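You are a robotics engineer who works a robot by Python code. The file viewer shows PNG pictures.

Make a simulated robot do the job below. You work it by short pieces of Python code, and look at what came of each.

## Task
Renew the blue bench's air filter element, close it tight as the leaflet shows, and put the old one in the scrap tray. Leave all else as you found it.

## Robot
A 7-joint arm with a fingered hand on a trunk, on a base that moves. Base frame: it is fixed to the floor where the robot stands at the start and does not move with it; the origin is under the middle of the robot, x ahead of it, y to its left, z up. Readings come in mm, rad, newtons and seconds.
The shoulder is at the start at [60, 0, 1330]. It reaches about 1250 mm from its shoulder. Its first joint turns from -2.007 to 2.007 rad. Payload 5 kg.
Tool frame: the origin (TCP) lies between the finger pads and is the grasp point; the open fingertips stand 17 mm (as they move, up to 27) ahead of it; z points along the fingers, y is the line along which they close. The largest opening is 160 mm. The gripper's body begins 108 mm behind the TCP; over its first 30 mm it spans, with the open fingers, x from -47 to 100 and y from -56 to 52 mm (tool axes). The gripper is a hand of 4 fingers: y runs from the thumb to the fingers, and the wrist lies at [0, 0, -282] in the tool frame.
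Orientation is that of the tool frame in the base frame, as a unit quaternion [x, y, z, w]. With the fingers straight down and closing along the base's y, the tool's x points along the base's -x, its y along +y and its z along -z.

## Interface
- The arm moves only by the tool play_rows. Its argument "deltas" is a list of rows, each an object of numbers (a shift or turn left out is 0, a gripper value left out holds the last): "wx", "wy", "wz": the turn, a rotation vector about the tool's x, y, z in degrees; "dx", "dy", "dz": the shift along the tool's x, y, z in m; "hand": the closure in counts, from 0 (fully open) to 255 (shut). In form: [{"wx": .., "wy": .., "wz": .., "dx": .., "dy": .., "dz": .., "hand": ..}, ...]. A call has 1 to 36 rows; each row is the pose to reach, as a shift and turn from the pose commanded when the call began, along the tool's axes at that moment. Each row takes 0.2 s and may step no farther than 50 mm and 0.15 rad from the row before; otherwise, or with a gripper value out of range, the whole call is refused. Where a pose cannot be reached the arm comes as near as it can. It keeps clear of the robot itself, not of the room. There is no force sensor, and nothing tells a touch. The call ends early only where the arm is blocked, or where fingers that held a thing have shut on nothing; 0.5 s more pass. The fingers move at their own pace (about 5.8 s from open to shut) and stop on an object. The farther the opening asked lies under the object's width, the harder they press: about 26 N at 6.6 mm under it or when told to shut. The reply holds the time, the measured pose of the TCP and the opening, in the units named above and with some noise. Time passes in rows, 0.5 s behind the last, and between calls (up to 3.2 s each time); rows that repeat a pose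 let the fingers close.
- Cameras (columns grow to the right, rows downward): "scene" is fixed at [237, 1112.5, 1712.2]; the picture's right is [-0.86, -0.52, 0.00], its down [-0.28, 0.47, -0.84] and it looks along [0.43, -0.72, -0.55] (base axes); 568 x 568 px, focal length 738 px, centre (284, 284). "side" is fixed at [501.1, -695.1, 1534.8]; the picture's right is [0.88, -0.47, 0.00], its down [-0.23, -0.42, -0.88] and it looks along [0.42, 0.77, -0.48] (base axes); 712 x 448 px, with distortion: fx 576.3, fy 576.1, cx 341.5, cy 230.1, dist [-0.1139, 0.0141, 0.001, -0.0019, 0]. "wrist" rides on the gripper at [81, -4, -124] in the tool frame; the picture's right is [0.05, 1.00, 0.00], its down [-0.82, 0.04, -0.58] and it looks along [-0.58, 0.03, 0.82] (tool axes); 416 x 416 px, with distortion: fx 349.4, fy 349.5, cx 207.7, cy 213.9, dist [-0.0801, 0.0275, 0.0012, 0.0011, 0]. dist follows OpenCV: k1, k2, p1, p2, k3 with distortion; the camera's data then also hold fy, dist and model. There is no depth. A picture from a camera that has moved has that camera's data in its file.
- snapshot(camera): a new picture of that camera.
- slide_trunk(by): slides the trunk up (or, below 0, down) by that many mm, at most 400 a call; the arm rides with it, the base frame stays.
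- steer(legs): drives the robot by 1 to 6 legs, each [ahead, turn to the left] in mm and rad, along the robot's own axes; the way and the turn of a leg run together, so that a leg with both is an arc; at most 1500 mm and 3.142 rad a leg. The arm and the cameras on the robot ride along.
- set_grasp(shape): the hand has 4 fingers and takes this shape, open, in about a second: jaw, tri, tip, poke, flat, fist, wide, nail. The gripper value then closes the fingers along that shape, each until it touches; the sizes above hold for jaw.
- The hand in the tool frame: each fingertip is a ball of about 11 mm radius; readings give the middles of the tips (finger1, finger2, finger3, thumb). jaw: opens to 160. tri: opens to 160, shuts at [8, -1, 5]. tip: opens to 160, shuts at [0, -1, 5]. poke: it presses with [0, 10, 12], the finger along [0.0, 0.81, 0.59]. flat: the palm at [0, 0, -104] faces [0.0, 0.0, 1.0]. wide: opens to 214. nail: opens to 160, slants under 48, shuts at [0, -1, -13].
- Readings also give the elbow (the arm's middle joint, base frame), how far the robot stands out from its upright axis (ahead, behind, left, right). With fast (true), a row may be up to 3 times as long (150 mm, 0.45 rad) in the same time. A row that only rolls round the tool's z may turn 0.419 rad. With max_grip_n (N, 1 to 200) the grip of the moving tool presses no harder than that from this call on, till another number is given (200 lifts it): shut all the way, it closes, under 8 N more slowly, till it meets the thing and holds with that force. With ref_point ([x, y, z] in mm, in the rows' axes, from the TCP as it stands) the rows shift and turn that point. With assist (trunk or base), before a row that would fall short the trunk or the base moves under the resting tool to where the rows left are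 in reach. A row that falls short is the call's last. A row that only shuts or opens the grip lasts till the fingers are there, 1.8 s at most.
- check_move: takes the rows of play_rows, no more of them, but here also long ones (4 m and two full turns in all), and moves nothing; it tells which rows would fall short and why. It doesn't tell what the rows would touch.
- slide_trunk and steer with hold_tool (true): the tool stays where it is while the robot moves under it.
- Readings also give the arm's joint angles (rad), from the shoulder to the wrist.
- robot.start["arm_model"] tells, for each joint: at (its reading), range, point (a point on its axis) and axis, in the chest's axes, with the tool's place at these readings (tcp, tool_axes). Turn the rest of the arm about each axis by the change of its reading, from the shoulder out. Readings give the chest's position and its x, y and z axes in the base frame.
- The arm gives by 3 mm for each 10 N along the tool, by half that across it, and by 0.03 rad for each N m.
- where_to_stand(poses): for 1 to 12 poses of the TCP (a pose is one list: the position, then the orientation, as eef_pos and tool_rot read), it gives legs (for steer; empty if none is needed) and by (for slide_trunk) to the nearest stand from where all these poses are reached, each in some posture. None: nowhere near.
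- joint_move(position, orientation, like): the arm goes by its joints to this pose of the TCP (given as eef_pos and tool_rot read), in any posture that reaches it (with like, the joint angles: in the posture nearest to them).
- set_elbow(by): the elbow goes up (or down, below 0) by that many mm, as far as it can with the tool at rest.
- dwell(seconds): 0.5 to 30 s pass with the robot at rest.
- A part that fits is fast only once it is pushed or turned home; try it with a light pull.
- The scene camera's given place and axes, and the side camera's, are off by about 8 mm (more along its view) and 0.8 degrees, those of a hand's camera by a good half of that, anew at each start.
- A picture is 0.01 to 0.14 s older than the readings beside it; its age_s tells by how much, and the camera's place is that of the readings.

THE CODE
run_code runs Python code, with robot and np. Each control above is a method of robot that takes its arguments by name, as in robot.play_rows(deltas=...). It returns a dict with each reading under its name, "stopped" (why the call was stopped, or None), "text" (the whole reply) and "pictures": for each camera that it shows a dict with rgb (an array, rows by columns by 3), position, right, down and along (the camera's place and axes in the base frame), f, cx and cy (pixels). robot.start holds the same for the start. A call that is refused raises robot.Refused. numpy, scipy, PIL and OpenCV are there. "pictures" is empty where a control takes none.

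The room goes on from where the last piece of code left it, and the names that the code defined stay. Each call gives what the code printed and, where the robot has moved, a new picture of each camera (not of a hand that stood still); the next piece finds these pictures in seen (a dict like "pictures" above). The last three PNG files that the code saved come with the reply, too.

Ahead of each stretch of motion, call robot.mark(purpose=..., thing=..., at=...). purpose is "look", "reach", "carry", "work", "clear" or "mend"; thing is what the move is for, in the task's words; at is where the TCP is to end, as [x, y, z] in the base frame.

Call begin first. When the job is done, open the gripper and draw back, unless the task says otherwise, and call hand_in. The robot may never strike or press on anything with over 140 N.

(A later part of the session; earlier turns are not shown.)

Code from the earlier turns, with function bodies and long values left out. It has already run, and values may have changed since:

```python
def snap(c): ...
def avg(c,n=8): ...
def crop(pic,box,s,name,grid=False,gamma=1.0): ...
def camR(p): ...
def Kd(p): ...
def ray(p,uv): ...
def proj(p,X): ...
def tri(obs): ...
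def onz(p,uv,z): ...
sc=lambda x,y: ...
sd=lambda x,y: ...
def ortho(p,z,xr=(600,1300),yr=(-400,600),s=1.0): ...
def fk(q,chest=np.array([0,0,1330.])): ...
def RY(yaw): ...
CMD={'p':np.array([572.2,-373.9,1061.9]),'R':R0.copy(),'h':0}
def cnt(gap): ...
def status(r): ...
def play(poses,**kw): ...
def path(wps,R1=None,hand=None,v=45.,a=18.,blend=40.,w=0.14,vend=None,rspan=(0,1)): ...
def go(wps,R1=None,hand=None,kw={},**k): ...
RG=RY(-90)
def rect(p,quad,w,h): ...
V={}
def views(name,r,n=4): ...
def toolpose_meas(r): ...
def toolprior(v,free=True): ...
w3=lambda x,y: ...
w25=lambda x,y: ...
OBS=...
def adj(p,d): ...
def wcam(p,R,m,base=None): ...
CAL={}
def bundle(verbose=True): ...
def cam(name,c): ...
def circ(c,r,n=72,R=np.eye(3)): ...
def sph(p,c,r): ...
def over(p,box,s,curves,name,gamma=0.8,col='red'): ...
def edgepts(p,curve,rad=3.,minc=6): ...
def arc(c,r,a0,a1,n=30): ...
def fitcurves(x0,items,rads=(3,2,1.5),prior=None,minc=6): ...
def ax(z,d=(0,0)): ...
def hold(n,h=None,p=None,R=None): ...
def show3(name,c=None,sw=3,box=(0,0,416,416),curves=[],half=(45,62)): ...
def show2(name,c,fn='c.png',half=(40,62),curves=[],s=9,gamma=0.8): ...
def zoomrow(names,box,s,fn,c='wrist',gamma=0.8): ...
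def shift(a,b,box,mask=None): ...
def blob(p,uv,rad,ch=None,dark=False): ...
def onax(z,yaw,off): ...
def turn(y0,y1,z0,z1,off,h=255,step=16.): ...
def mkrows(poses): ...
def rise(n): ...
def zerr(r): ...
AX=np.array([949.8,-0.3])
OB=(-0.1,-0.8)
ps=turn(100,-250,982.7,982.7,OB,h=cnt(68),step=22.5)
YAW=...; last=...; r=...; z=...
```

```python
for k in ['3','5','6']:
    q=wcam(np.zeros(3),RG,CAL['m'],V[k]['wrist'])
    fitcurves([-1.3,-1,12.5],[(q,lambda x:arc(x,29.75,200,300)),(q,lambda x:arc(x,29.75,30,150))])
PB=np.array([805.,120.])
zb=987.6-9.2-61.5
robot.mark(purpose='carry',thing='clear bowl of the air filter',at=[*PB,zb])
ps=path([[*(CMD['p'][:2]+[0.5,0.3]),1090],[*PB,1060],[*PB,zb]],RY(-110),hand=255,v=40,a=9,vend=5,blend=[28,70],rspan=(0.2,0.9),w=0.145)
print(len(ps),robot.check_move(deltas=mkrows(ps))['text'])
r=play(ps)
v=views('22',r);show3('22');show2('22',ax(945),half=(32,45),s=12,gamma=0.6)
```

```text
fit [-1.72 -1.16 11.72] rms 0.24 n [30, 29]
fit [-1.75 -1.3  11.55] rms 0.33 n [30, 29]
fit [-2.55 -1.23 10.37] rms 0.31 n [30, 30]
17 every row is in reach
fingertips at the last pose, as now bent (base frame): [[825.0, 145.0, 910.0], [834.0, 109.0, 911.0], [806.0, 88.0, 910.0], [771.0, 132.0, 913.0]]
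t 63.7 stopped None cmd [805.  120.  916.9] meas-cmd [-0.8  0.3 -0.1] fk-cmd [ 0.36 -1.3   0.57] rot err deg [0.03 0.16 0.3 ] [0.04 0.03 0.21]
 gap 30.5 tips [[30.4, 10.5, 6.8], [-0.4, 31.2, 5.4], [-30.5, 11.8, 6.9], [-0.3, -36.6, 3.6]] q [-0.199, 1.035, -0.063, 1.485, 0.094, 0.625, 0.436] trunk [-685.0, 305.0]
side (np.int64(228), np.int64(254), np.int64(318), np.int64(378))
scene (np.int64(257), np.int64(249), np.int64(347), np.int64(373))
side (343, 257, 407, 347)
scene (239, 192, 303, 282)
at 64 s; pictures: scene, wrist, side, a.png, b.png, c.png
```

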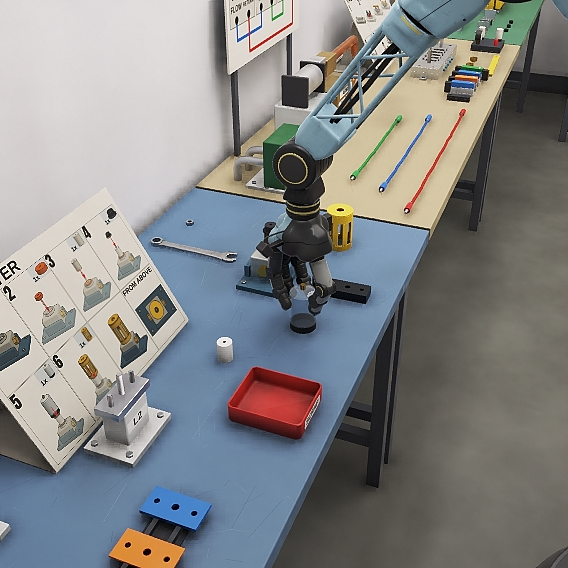

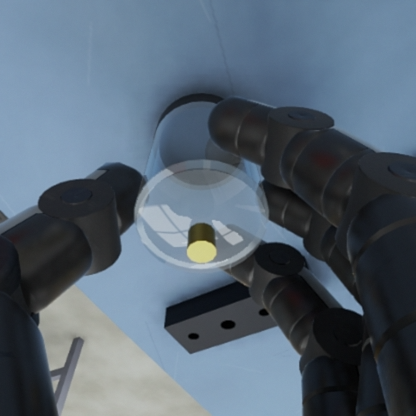

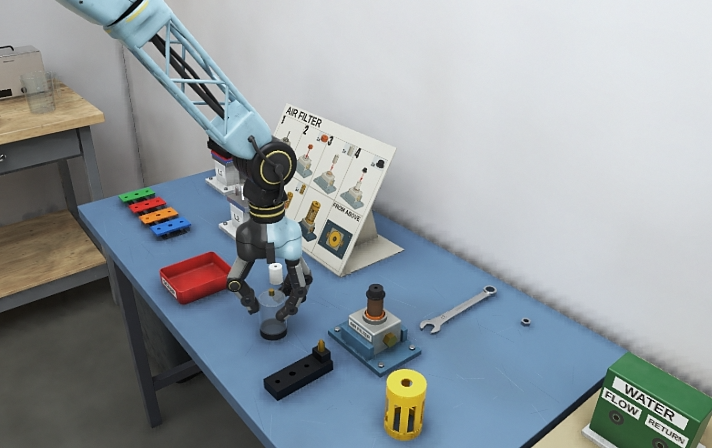

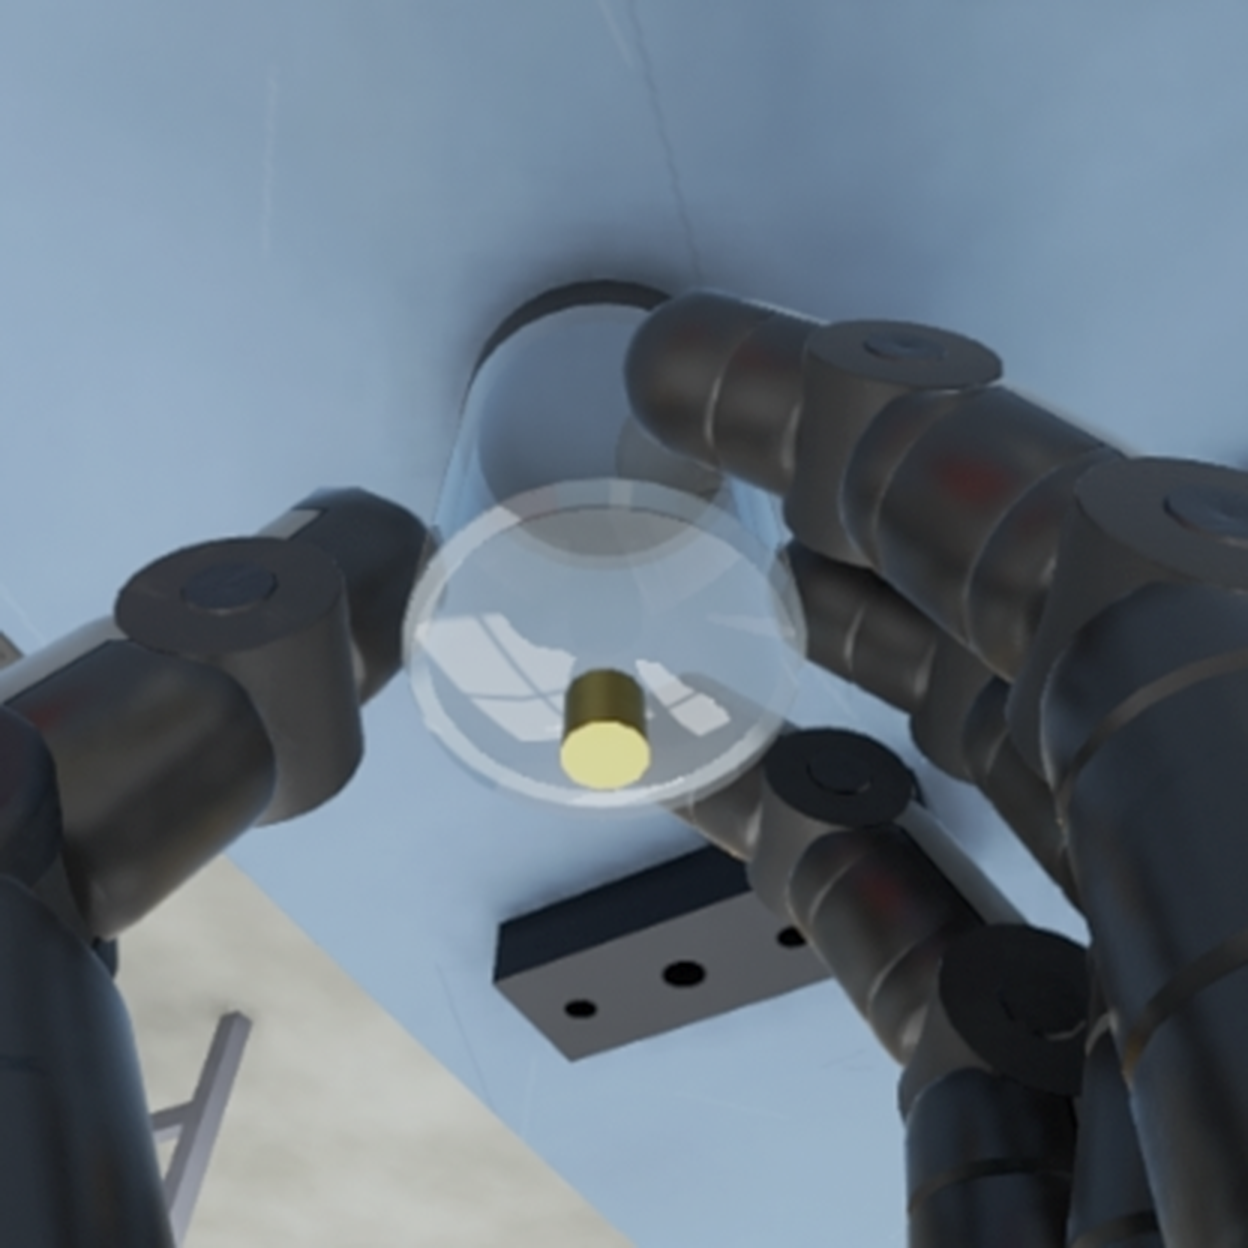

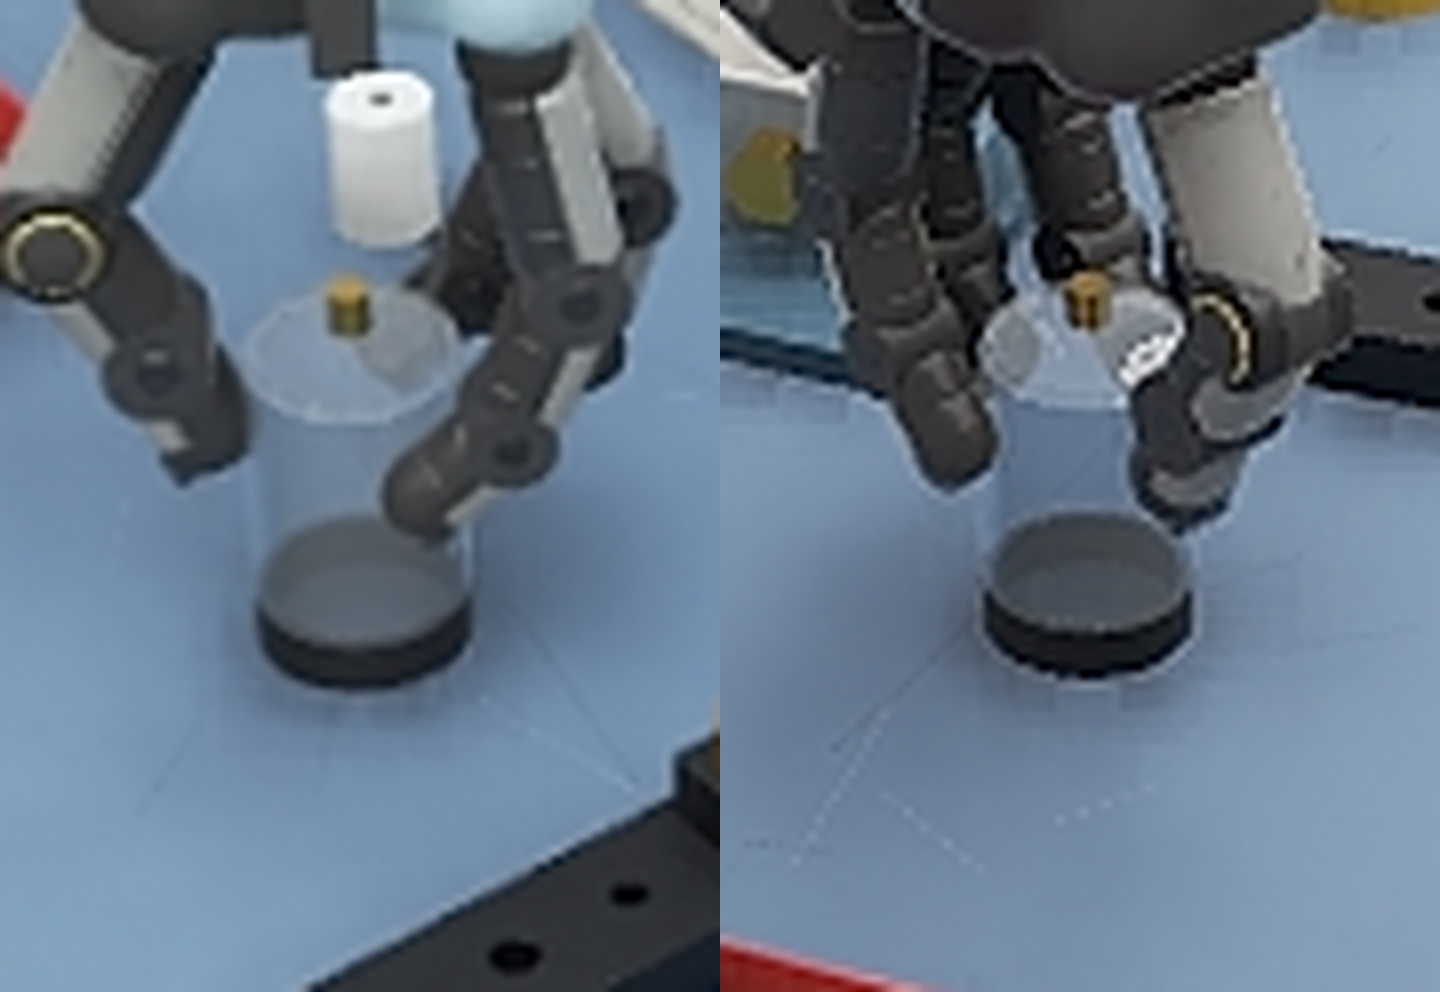

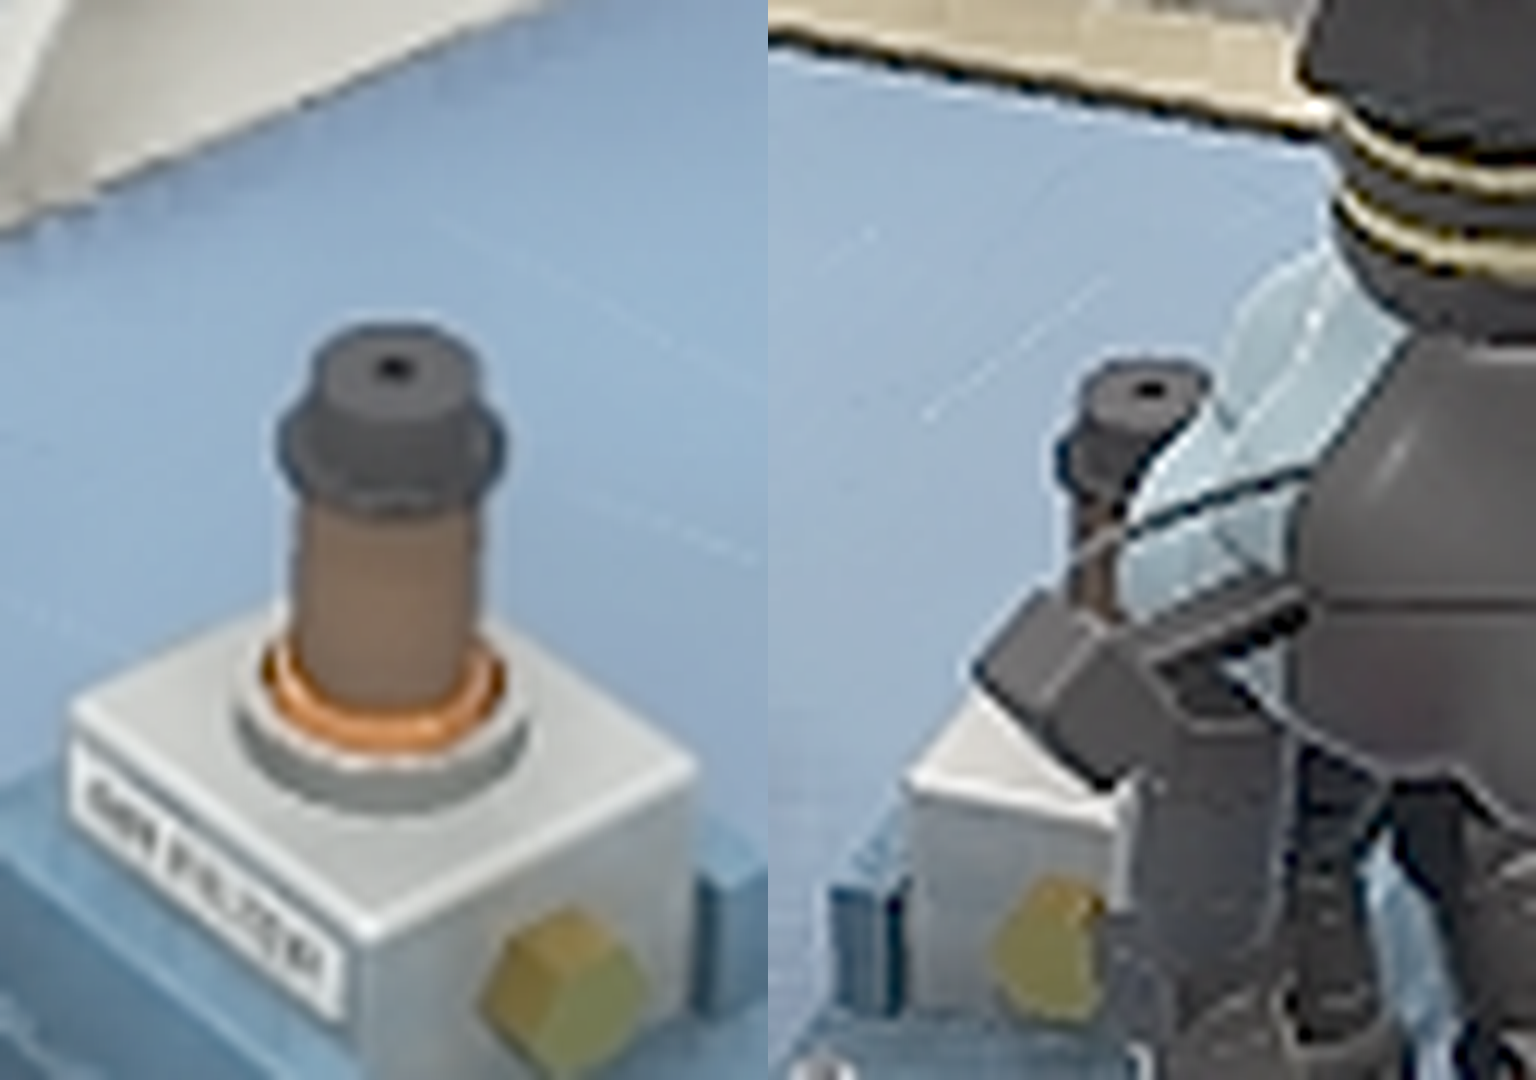

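```python
d=cam('22','side');f=lambda x,y:(343+x/12,257+y/12)
def onaxis(p,uv):
    o,v=ray(p,uv);t=((AX-o[:2])@v[:2])/(v[:2]@v[:2]);X=o+t*v;return X[2].round(1),np.linalg.norm(X[:2]-AX).round(1)
for n,u in dict(hole=(395,368),kl=(311,372),kr=(479,374),fl=(276,442),fr=(507,447),el=(296,530),er=(483,530),ol=(274,668),orr=(497,672),cl=(238,690),cr=(531,697)).items(): print(n,onaxis(d,f(*u)))
robot.mark(purpose='clear',thing='clear bowl of the air filter',at=[*PB,975])
r=play(hold(1,cnt(68)));v=views('23',r,2)
assert r['finger_gap']>63
OK_=(-0.1,-0.8)
tgt=onax(1005,-250,OK_)
robot.mark(purpose='reach',thing='black knob on the filter element',at=onax(978,-250,OK_)[0].tolist())
ps=path([[*PB,1035],[*tgt[0][:2],1035],tgt[0]],tgt[1],hand=cnt(68),v=40,a=14,vend=8,blend=[65,30],rspan=(0.1,0.97),w=0.148)
ps=[(p,R,cnt(68) if p[2]<975 else cnt(44)) for p,R,h in ps]
t=robot.check_move(deltas=mkrows(ps))['text'];print(len(ps),t);assert t.startswith('every')
r=play(ps);v=views('24',r);show3('24',ax(960))
```

```text
hole (np.float64(976.7), np.float64(0.3))
kl (np.float64(975.5), np.float64(11.7))
kr (np.float64(976.3), np.float64(12.4))
fl (np.float64(963.1), np.float64(16.5))
fr (np.float64(963.9), np.float64(16.9))
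el (np.float64(947.6), np.float64(13.2))
er (np.float64(949.0), np.float64(14.0))
ol (np.float64(922.5), np.float64(15.8))
orr (np.float64(923.6), np.float64(17.1))
cl (np.float64(918.4), np.float64(21.0))
cr (np.float64(919.5), np.float64(22.3))
t 65.4 stopped None cmd [805.  120.  916.9] meas-cmd [-0.6  0.5 -0.3] fk-cmd [ 0.36 -1.3   0.57] rot err deg [0.03 0.16 0.3 ] [0.04 0.03 0.21]
 gap 76.7 tips [[30.0, 46.0, 6.0], [0.0, 50.3, 5.4], [-29.2, 45.3, 5.7], [0.1, -53.1, 4.1]] q [-0.199, 1.035, -0.063, 1.485, 0.094, 0.625, 0.436] trunk [-685.0, 305.0]
21 every row is in reach
fingertips at the last pose, as now bent (base frame): [[917.0, -44.0, 999.0], [904.0, -17.0, 999.0], [897.0, 12.0, 999.0], [997.0, 17.0, 1001.0]]
t 70.3 stopped None cmd [ 949.08   -0.67 1005.  ] meas-cmd [ 0.52 -0.73 -1.6 ] fk-cmd [ 0.16  0.5  -0.96] rot err deg [-0.06  0.32 -0.05] [0.07 0.23 0.03]
 gap 43.1 tips [[30.2, 31.4, 6.8], [0.1, 33.7, 7.4], [-29.5, 32.0, 6.7], [0.1, -34.0, 3.8]] q [-0.253, 1.234, -0.6, 0.96, 0.639, 1.11, 2.501] trunk [-685.0, 305.0]
side (np.int64(330), np.int64(233), np.int64(420), np.int64(357))
scene (np.int64(225), np.int64(169), np.int64(315), np.int64(293))
at 70 s; pictures: scene, wrist, side, a.png, b.png
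```

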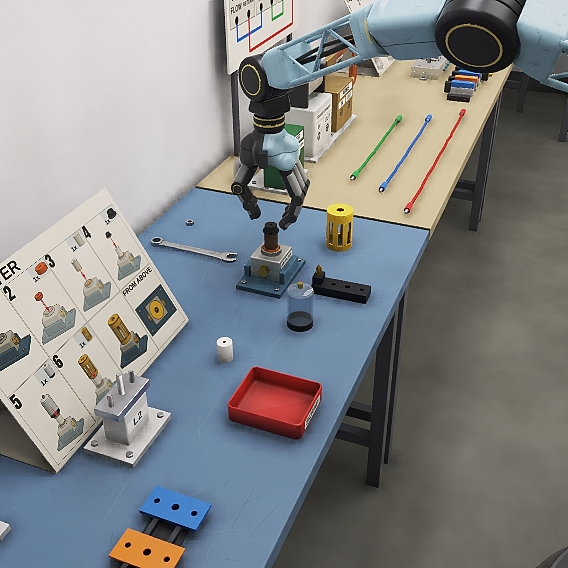

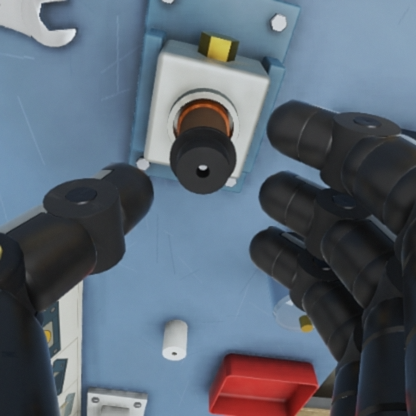

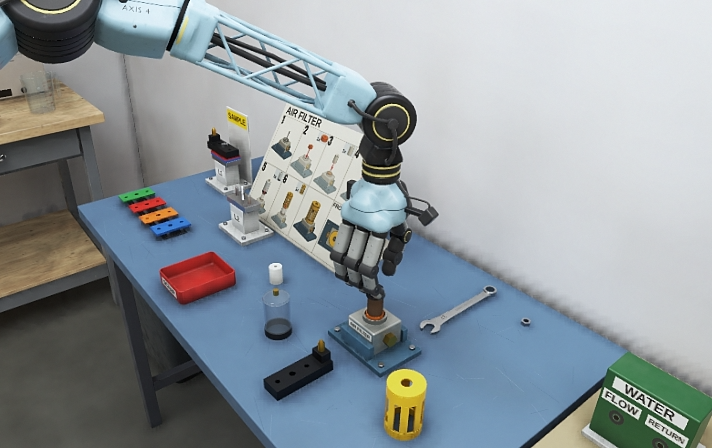

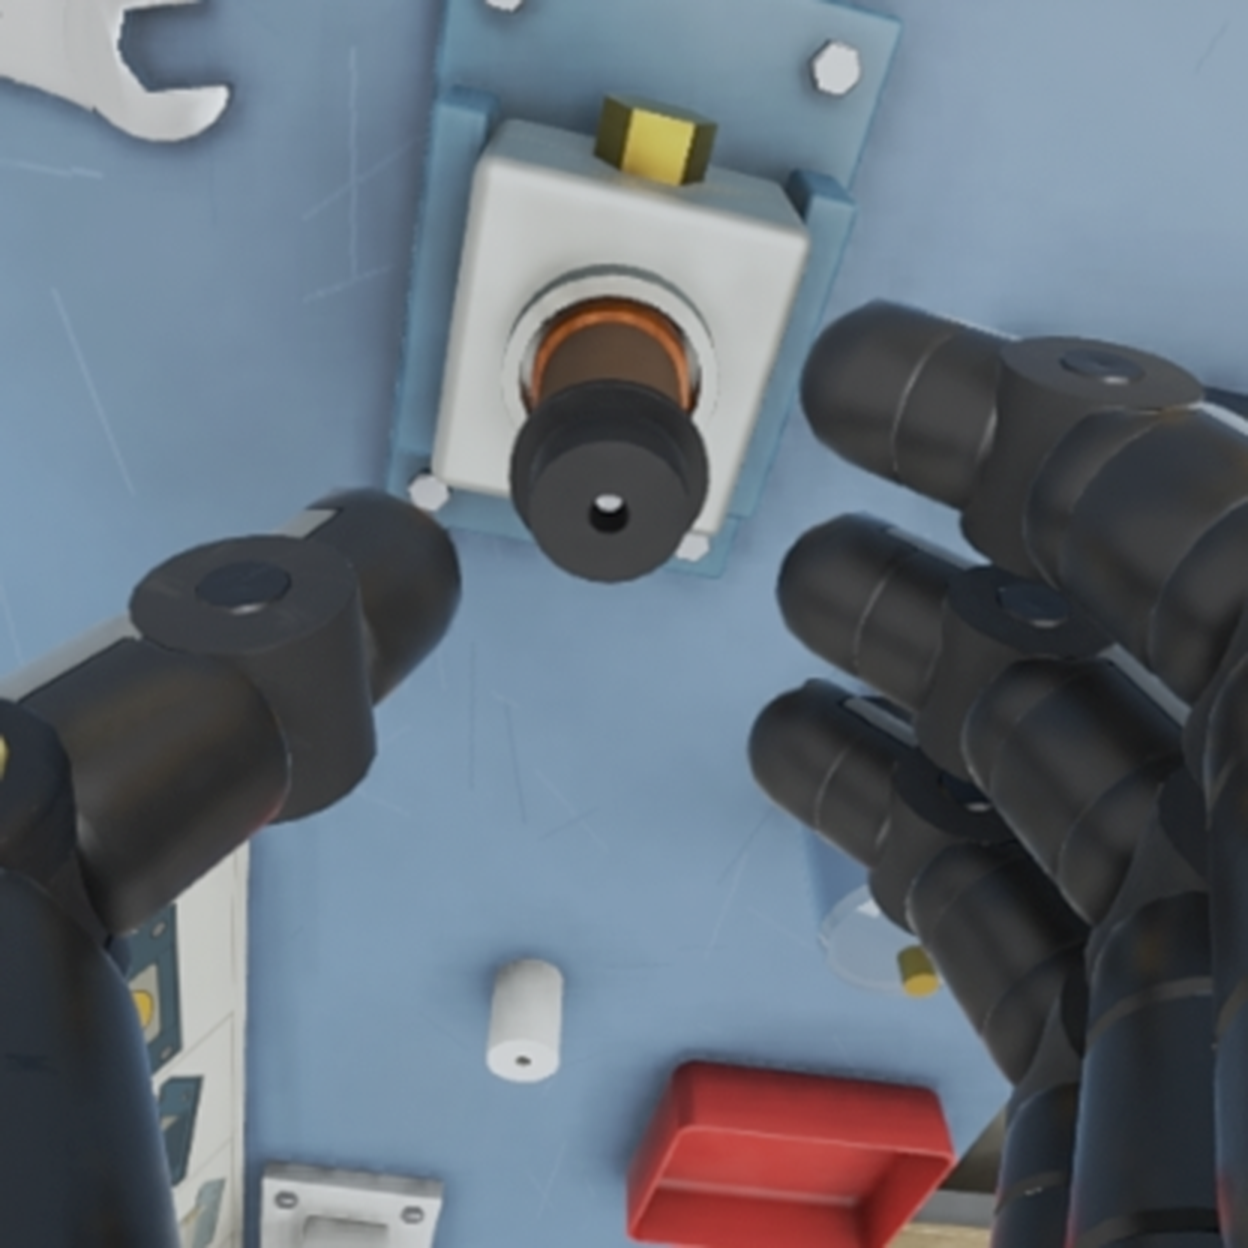

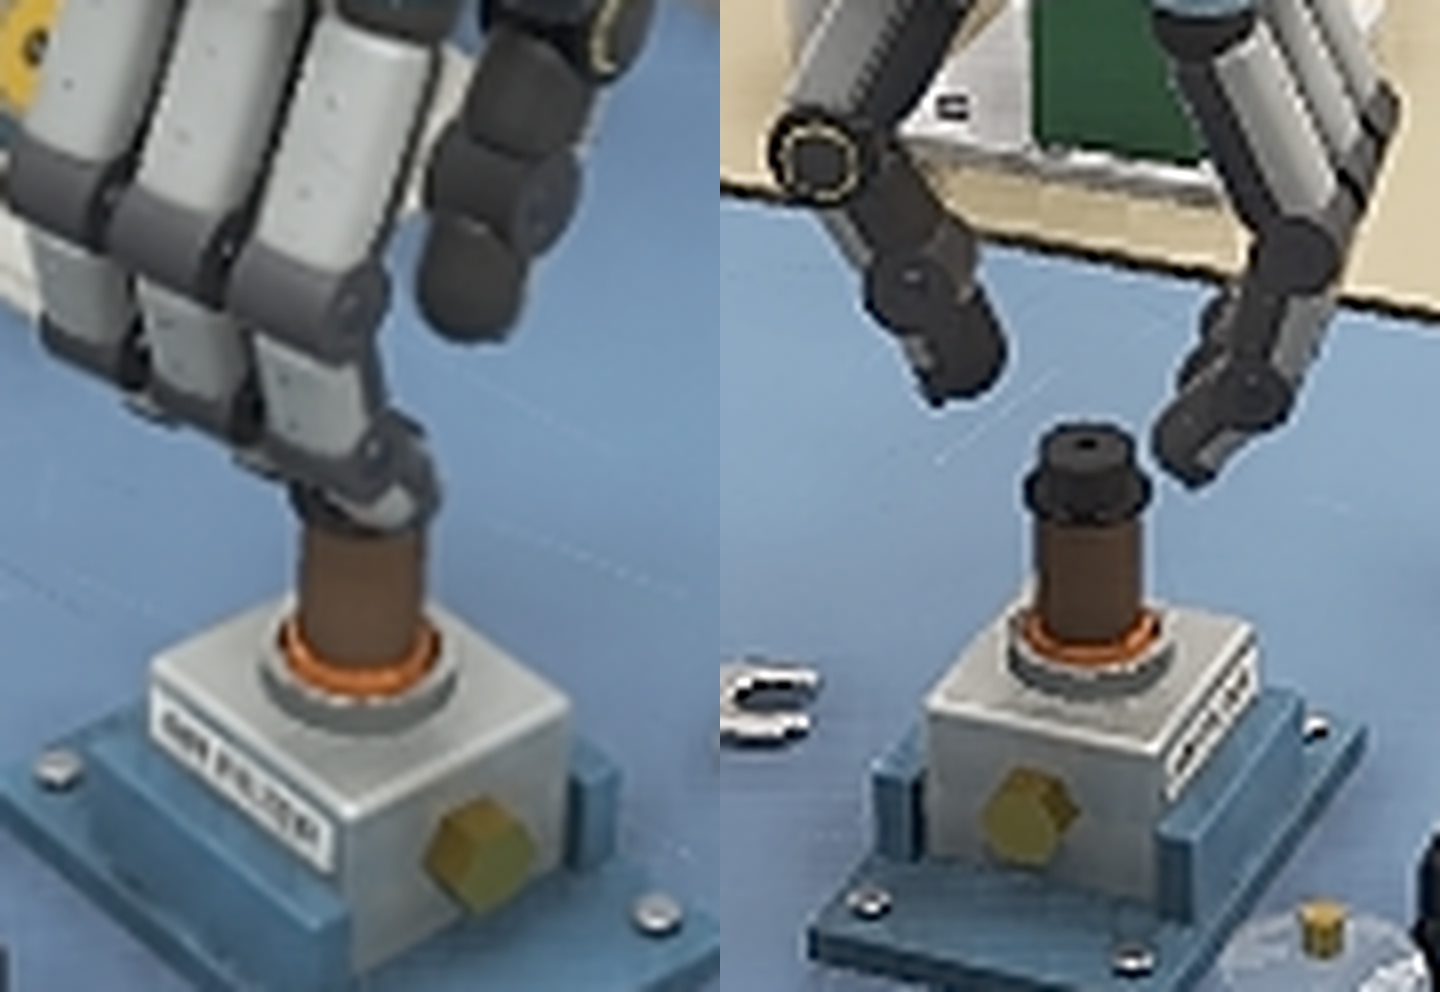

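```python
OBS['sFR']['24']=w3(836,68);OBS['sBL']['24']=w3(428,492);OBS['elem']['24']=w3(523,1060);OBS['knob']['24']=w3(609,513.5)
OBS['knob']['side']=(343+395/12,257+368/12);OBS['knob']['scene']=(225+(1086-720)/8,169+444/8)
OBS['sFR']['13']=w3(861,87);OBS['elem']['13']=w3(520,1120);OBS['knob']['13']=w3(609,599)
bundle(False)
for n in ['drain','knob','sFL','elem']: print(n,CAL['X'][n])
p,R=CAL['T']['24'];print(p-CMD['p'],R.T@(CAL['X']['knob']-p))
w=cam('24','wrist');kz=CAL['X']['knob'][2]
print(fitcurves([*CAL['X']['knob'][:2],12],[(w,lambda x:arc([x[0],x[1],kz],x[2],40,180))]))
OK_=(0,-0.6)
tgt=onax(977,-250,OK_)
ps=path([tgt[0]],hand=cnt(40),v=14,a=8)
r=play(ps+[(tgt[0],tgt[1],cnt(10))]);v=views('25',r);show3('25',ax(960))
```

```text
scene [-5.65 -8.7   4.67] [ 0.95 -0.22  0.32] +- [3.4  2.98 3.78] [0.1  0.13 0.11]
side [-2.31  4.37  4.47] [-0.03 -0.13 -0.72] +- [2.68 2.73 3.08] [0.15 0.15 0.16]
mount [-4.44  1.63  4.44] [-0.16  0.21  0.81] +- [0.36 0.22 0.99] [0.05 0.08 0.09]
drain [ 950.02   -1.09 1008.52]
knob [949.89  -0.34 977.4 ]
sFL [904.02  54.83 866.9 ]
elem [876.41 274.83 889.91]
[-0.07 -0.54 -1.28] [-0.46 -1.25 26.32]
fit [949.88  -0.01  12.6 ] rms 0.12 n [30]
[949.88  -0.01  12.6 ]
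t 72.4 stopped None cmd [949.24  -0.51 977.  ] meas-cmd [ 1.16 -0.19 -0.2 ] fk-cmd [ 0.6  -1.04  0.29] rot err deg [-0.03  0.16  0.04] [-0.03  0.17  0.02]
 gap 21.1 tips [[30.1, 17.0, 5.3], [-0.4, 21.5, 6.8], [-29.5, 16.7, 4.7], [0.5, -24.1, 3.9]] q [-0.246, 1.267, -0.59, 0.949, 0.644, 1.084, 2.501] trunk [-685.0, 305.0]
side (np.int64(330), np.int64(233), np.int64(420), np.int64(357))
scene (np.int64(226), np.int64(169), np.int64(316), np.int64(293))
at 72 s; pictures: scene, wrist, side, a.png, b.png
```

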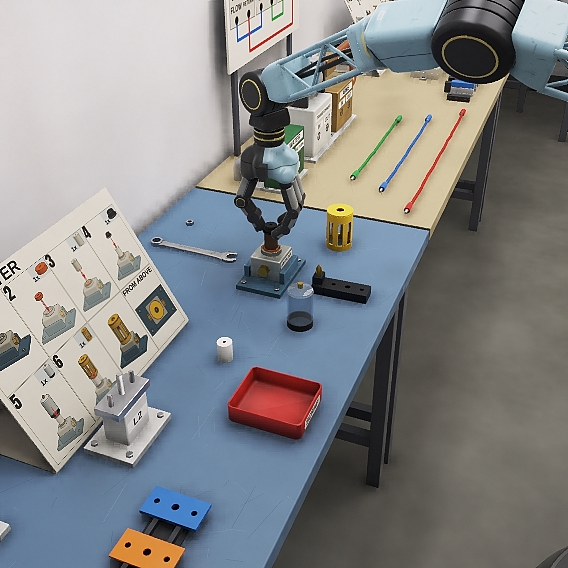

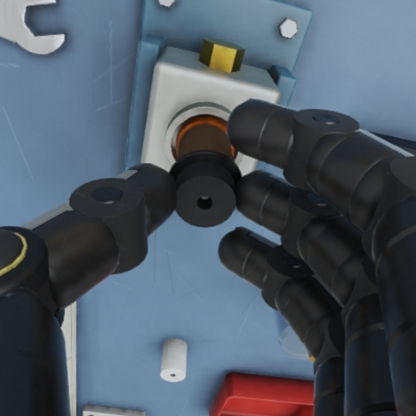

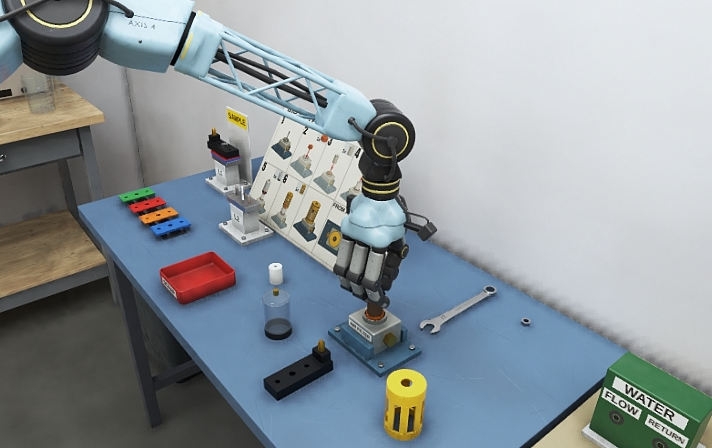

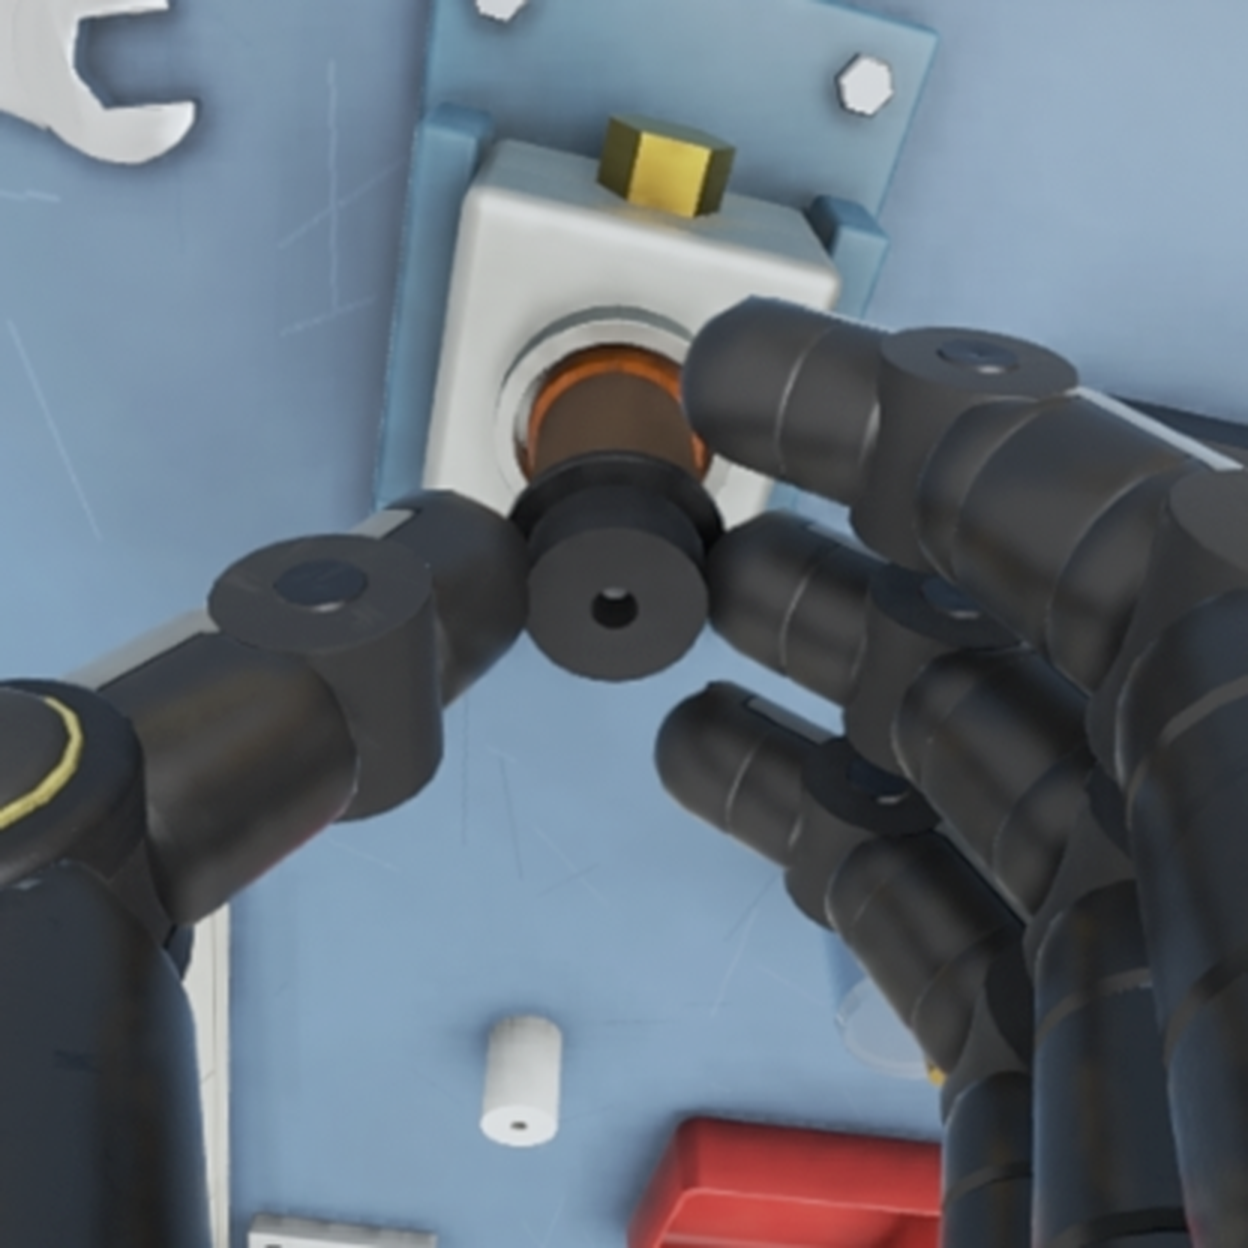

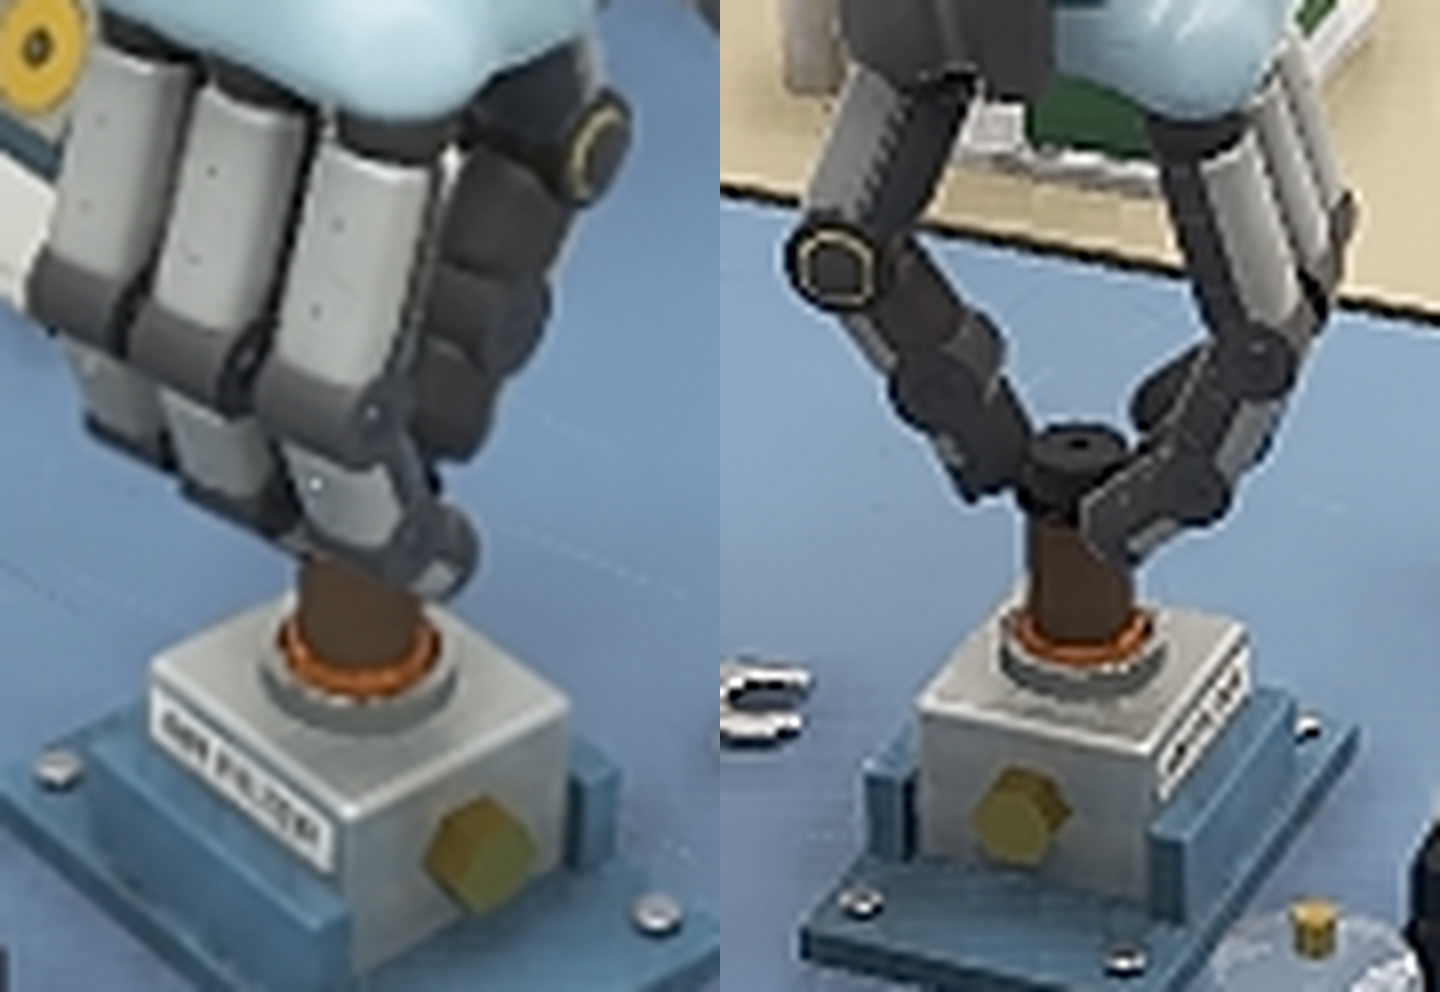

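```python
robot.mark(purpose='work',thing='black knob on the filter element',at=onax(980,-130,OK_)[0].tolist())
HK=cnt(10)
r=play([(*onax(z,-250,OK_),HK) for z in (978.5,980)]);print(zerr(r));v=views('26',r);last='26';YAW=-250
if zerr(r)<-1.3:
    r=play(turn(-250,-130,979.5,980,OK_,h=HK));YAW=-130;print(zerr(r));v=views('27',r);last='27'
show3(last,ax(960));zoomrow(['25','26',last],(165,130,245,240),6,'c.png',gamma=0.5)
```

```text
t 73.2 stopped None cmd [949.24  -0.51 980.  ] meas-cmd [ 0.46  0.31 -2.1 ] fk-cmd [ 1.64 -0.78  1.16] rot err deg [-0.06  0.32  0.04] [-0.08  0.2   0.07]
 gap 18.7 tips [[30.1, 17.0, 5.3], [0.3, 21.2, 7.1], [-29.5, 16.7, 4.7], [-0.6, -22.6, 3.9]] q [-0.246, 1.265, -0.592, 0.944, 0.642, 1.091, 2.503] trunk [-685.0, 305.0]
-0.4683118739294514
side (np.int64(330), np.int64(233), np.int64(420), np.int64(357))
scene (np.int64(226), np.int64(169), np.int64(316), np.int64(293))
at 73 s; pictures: scene, wrist, side, a.png, b.png, c.png
```

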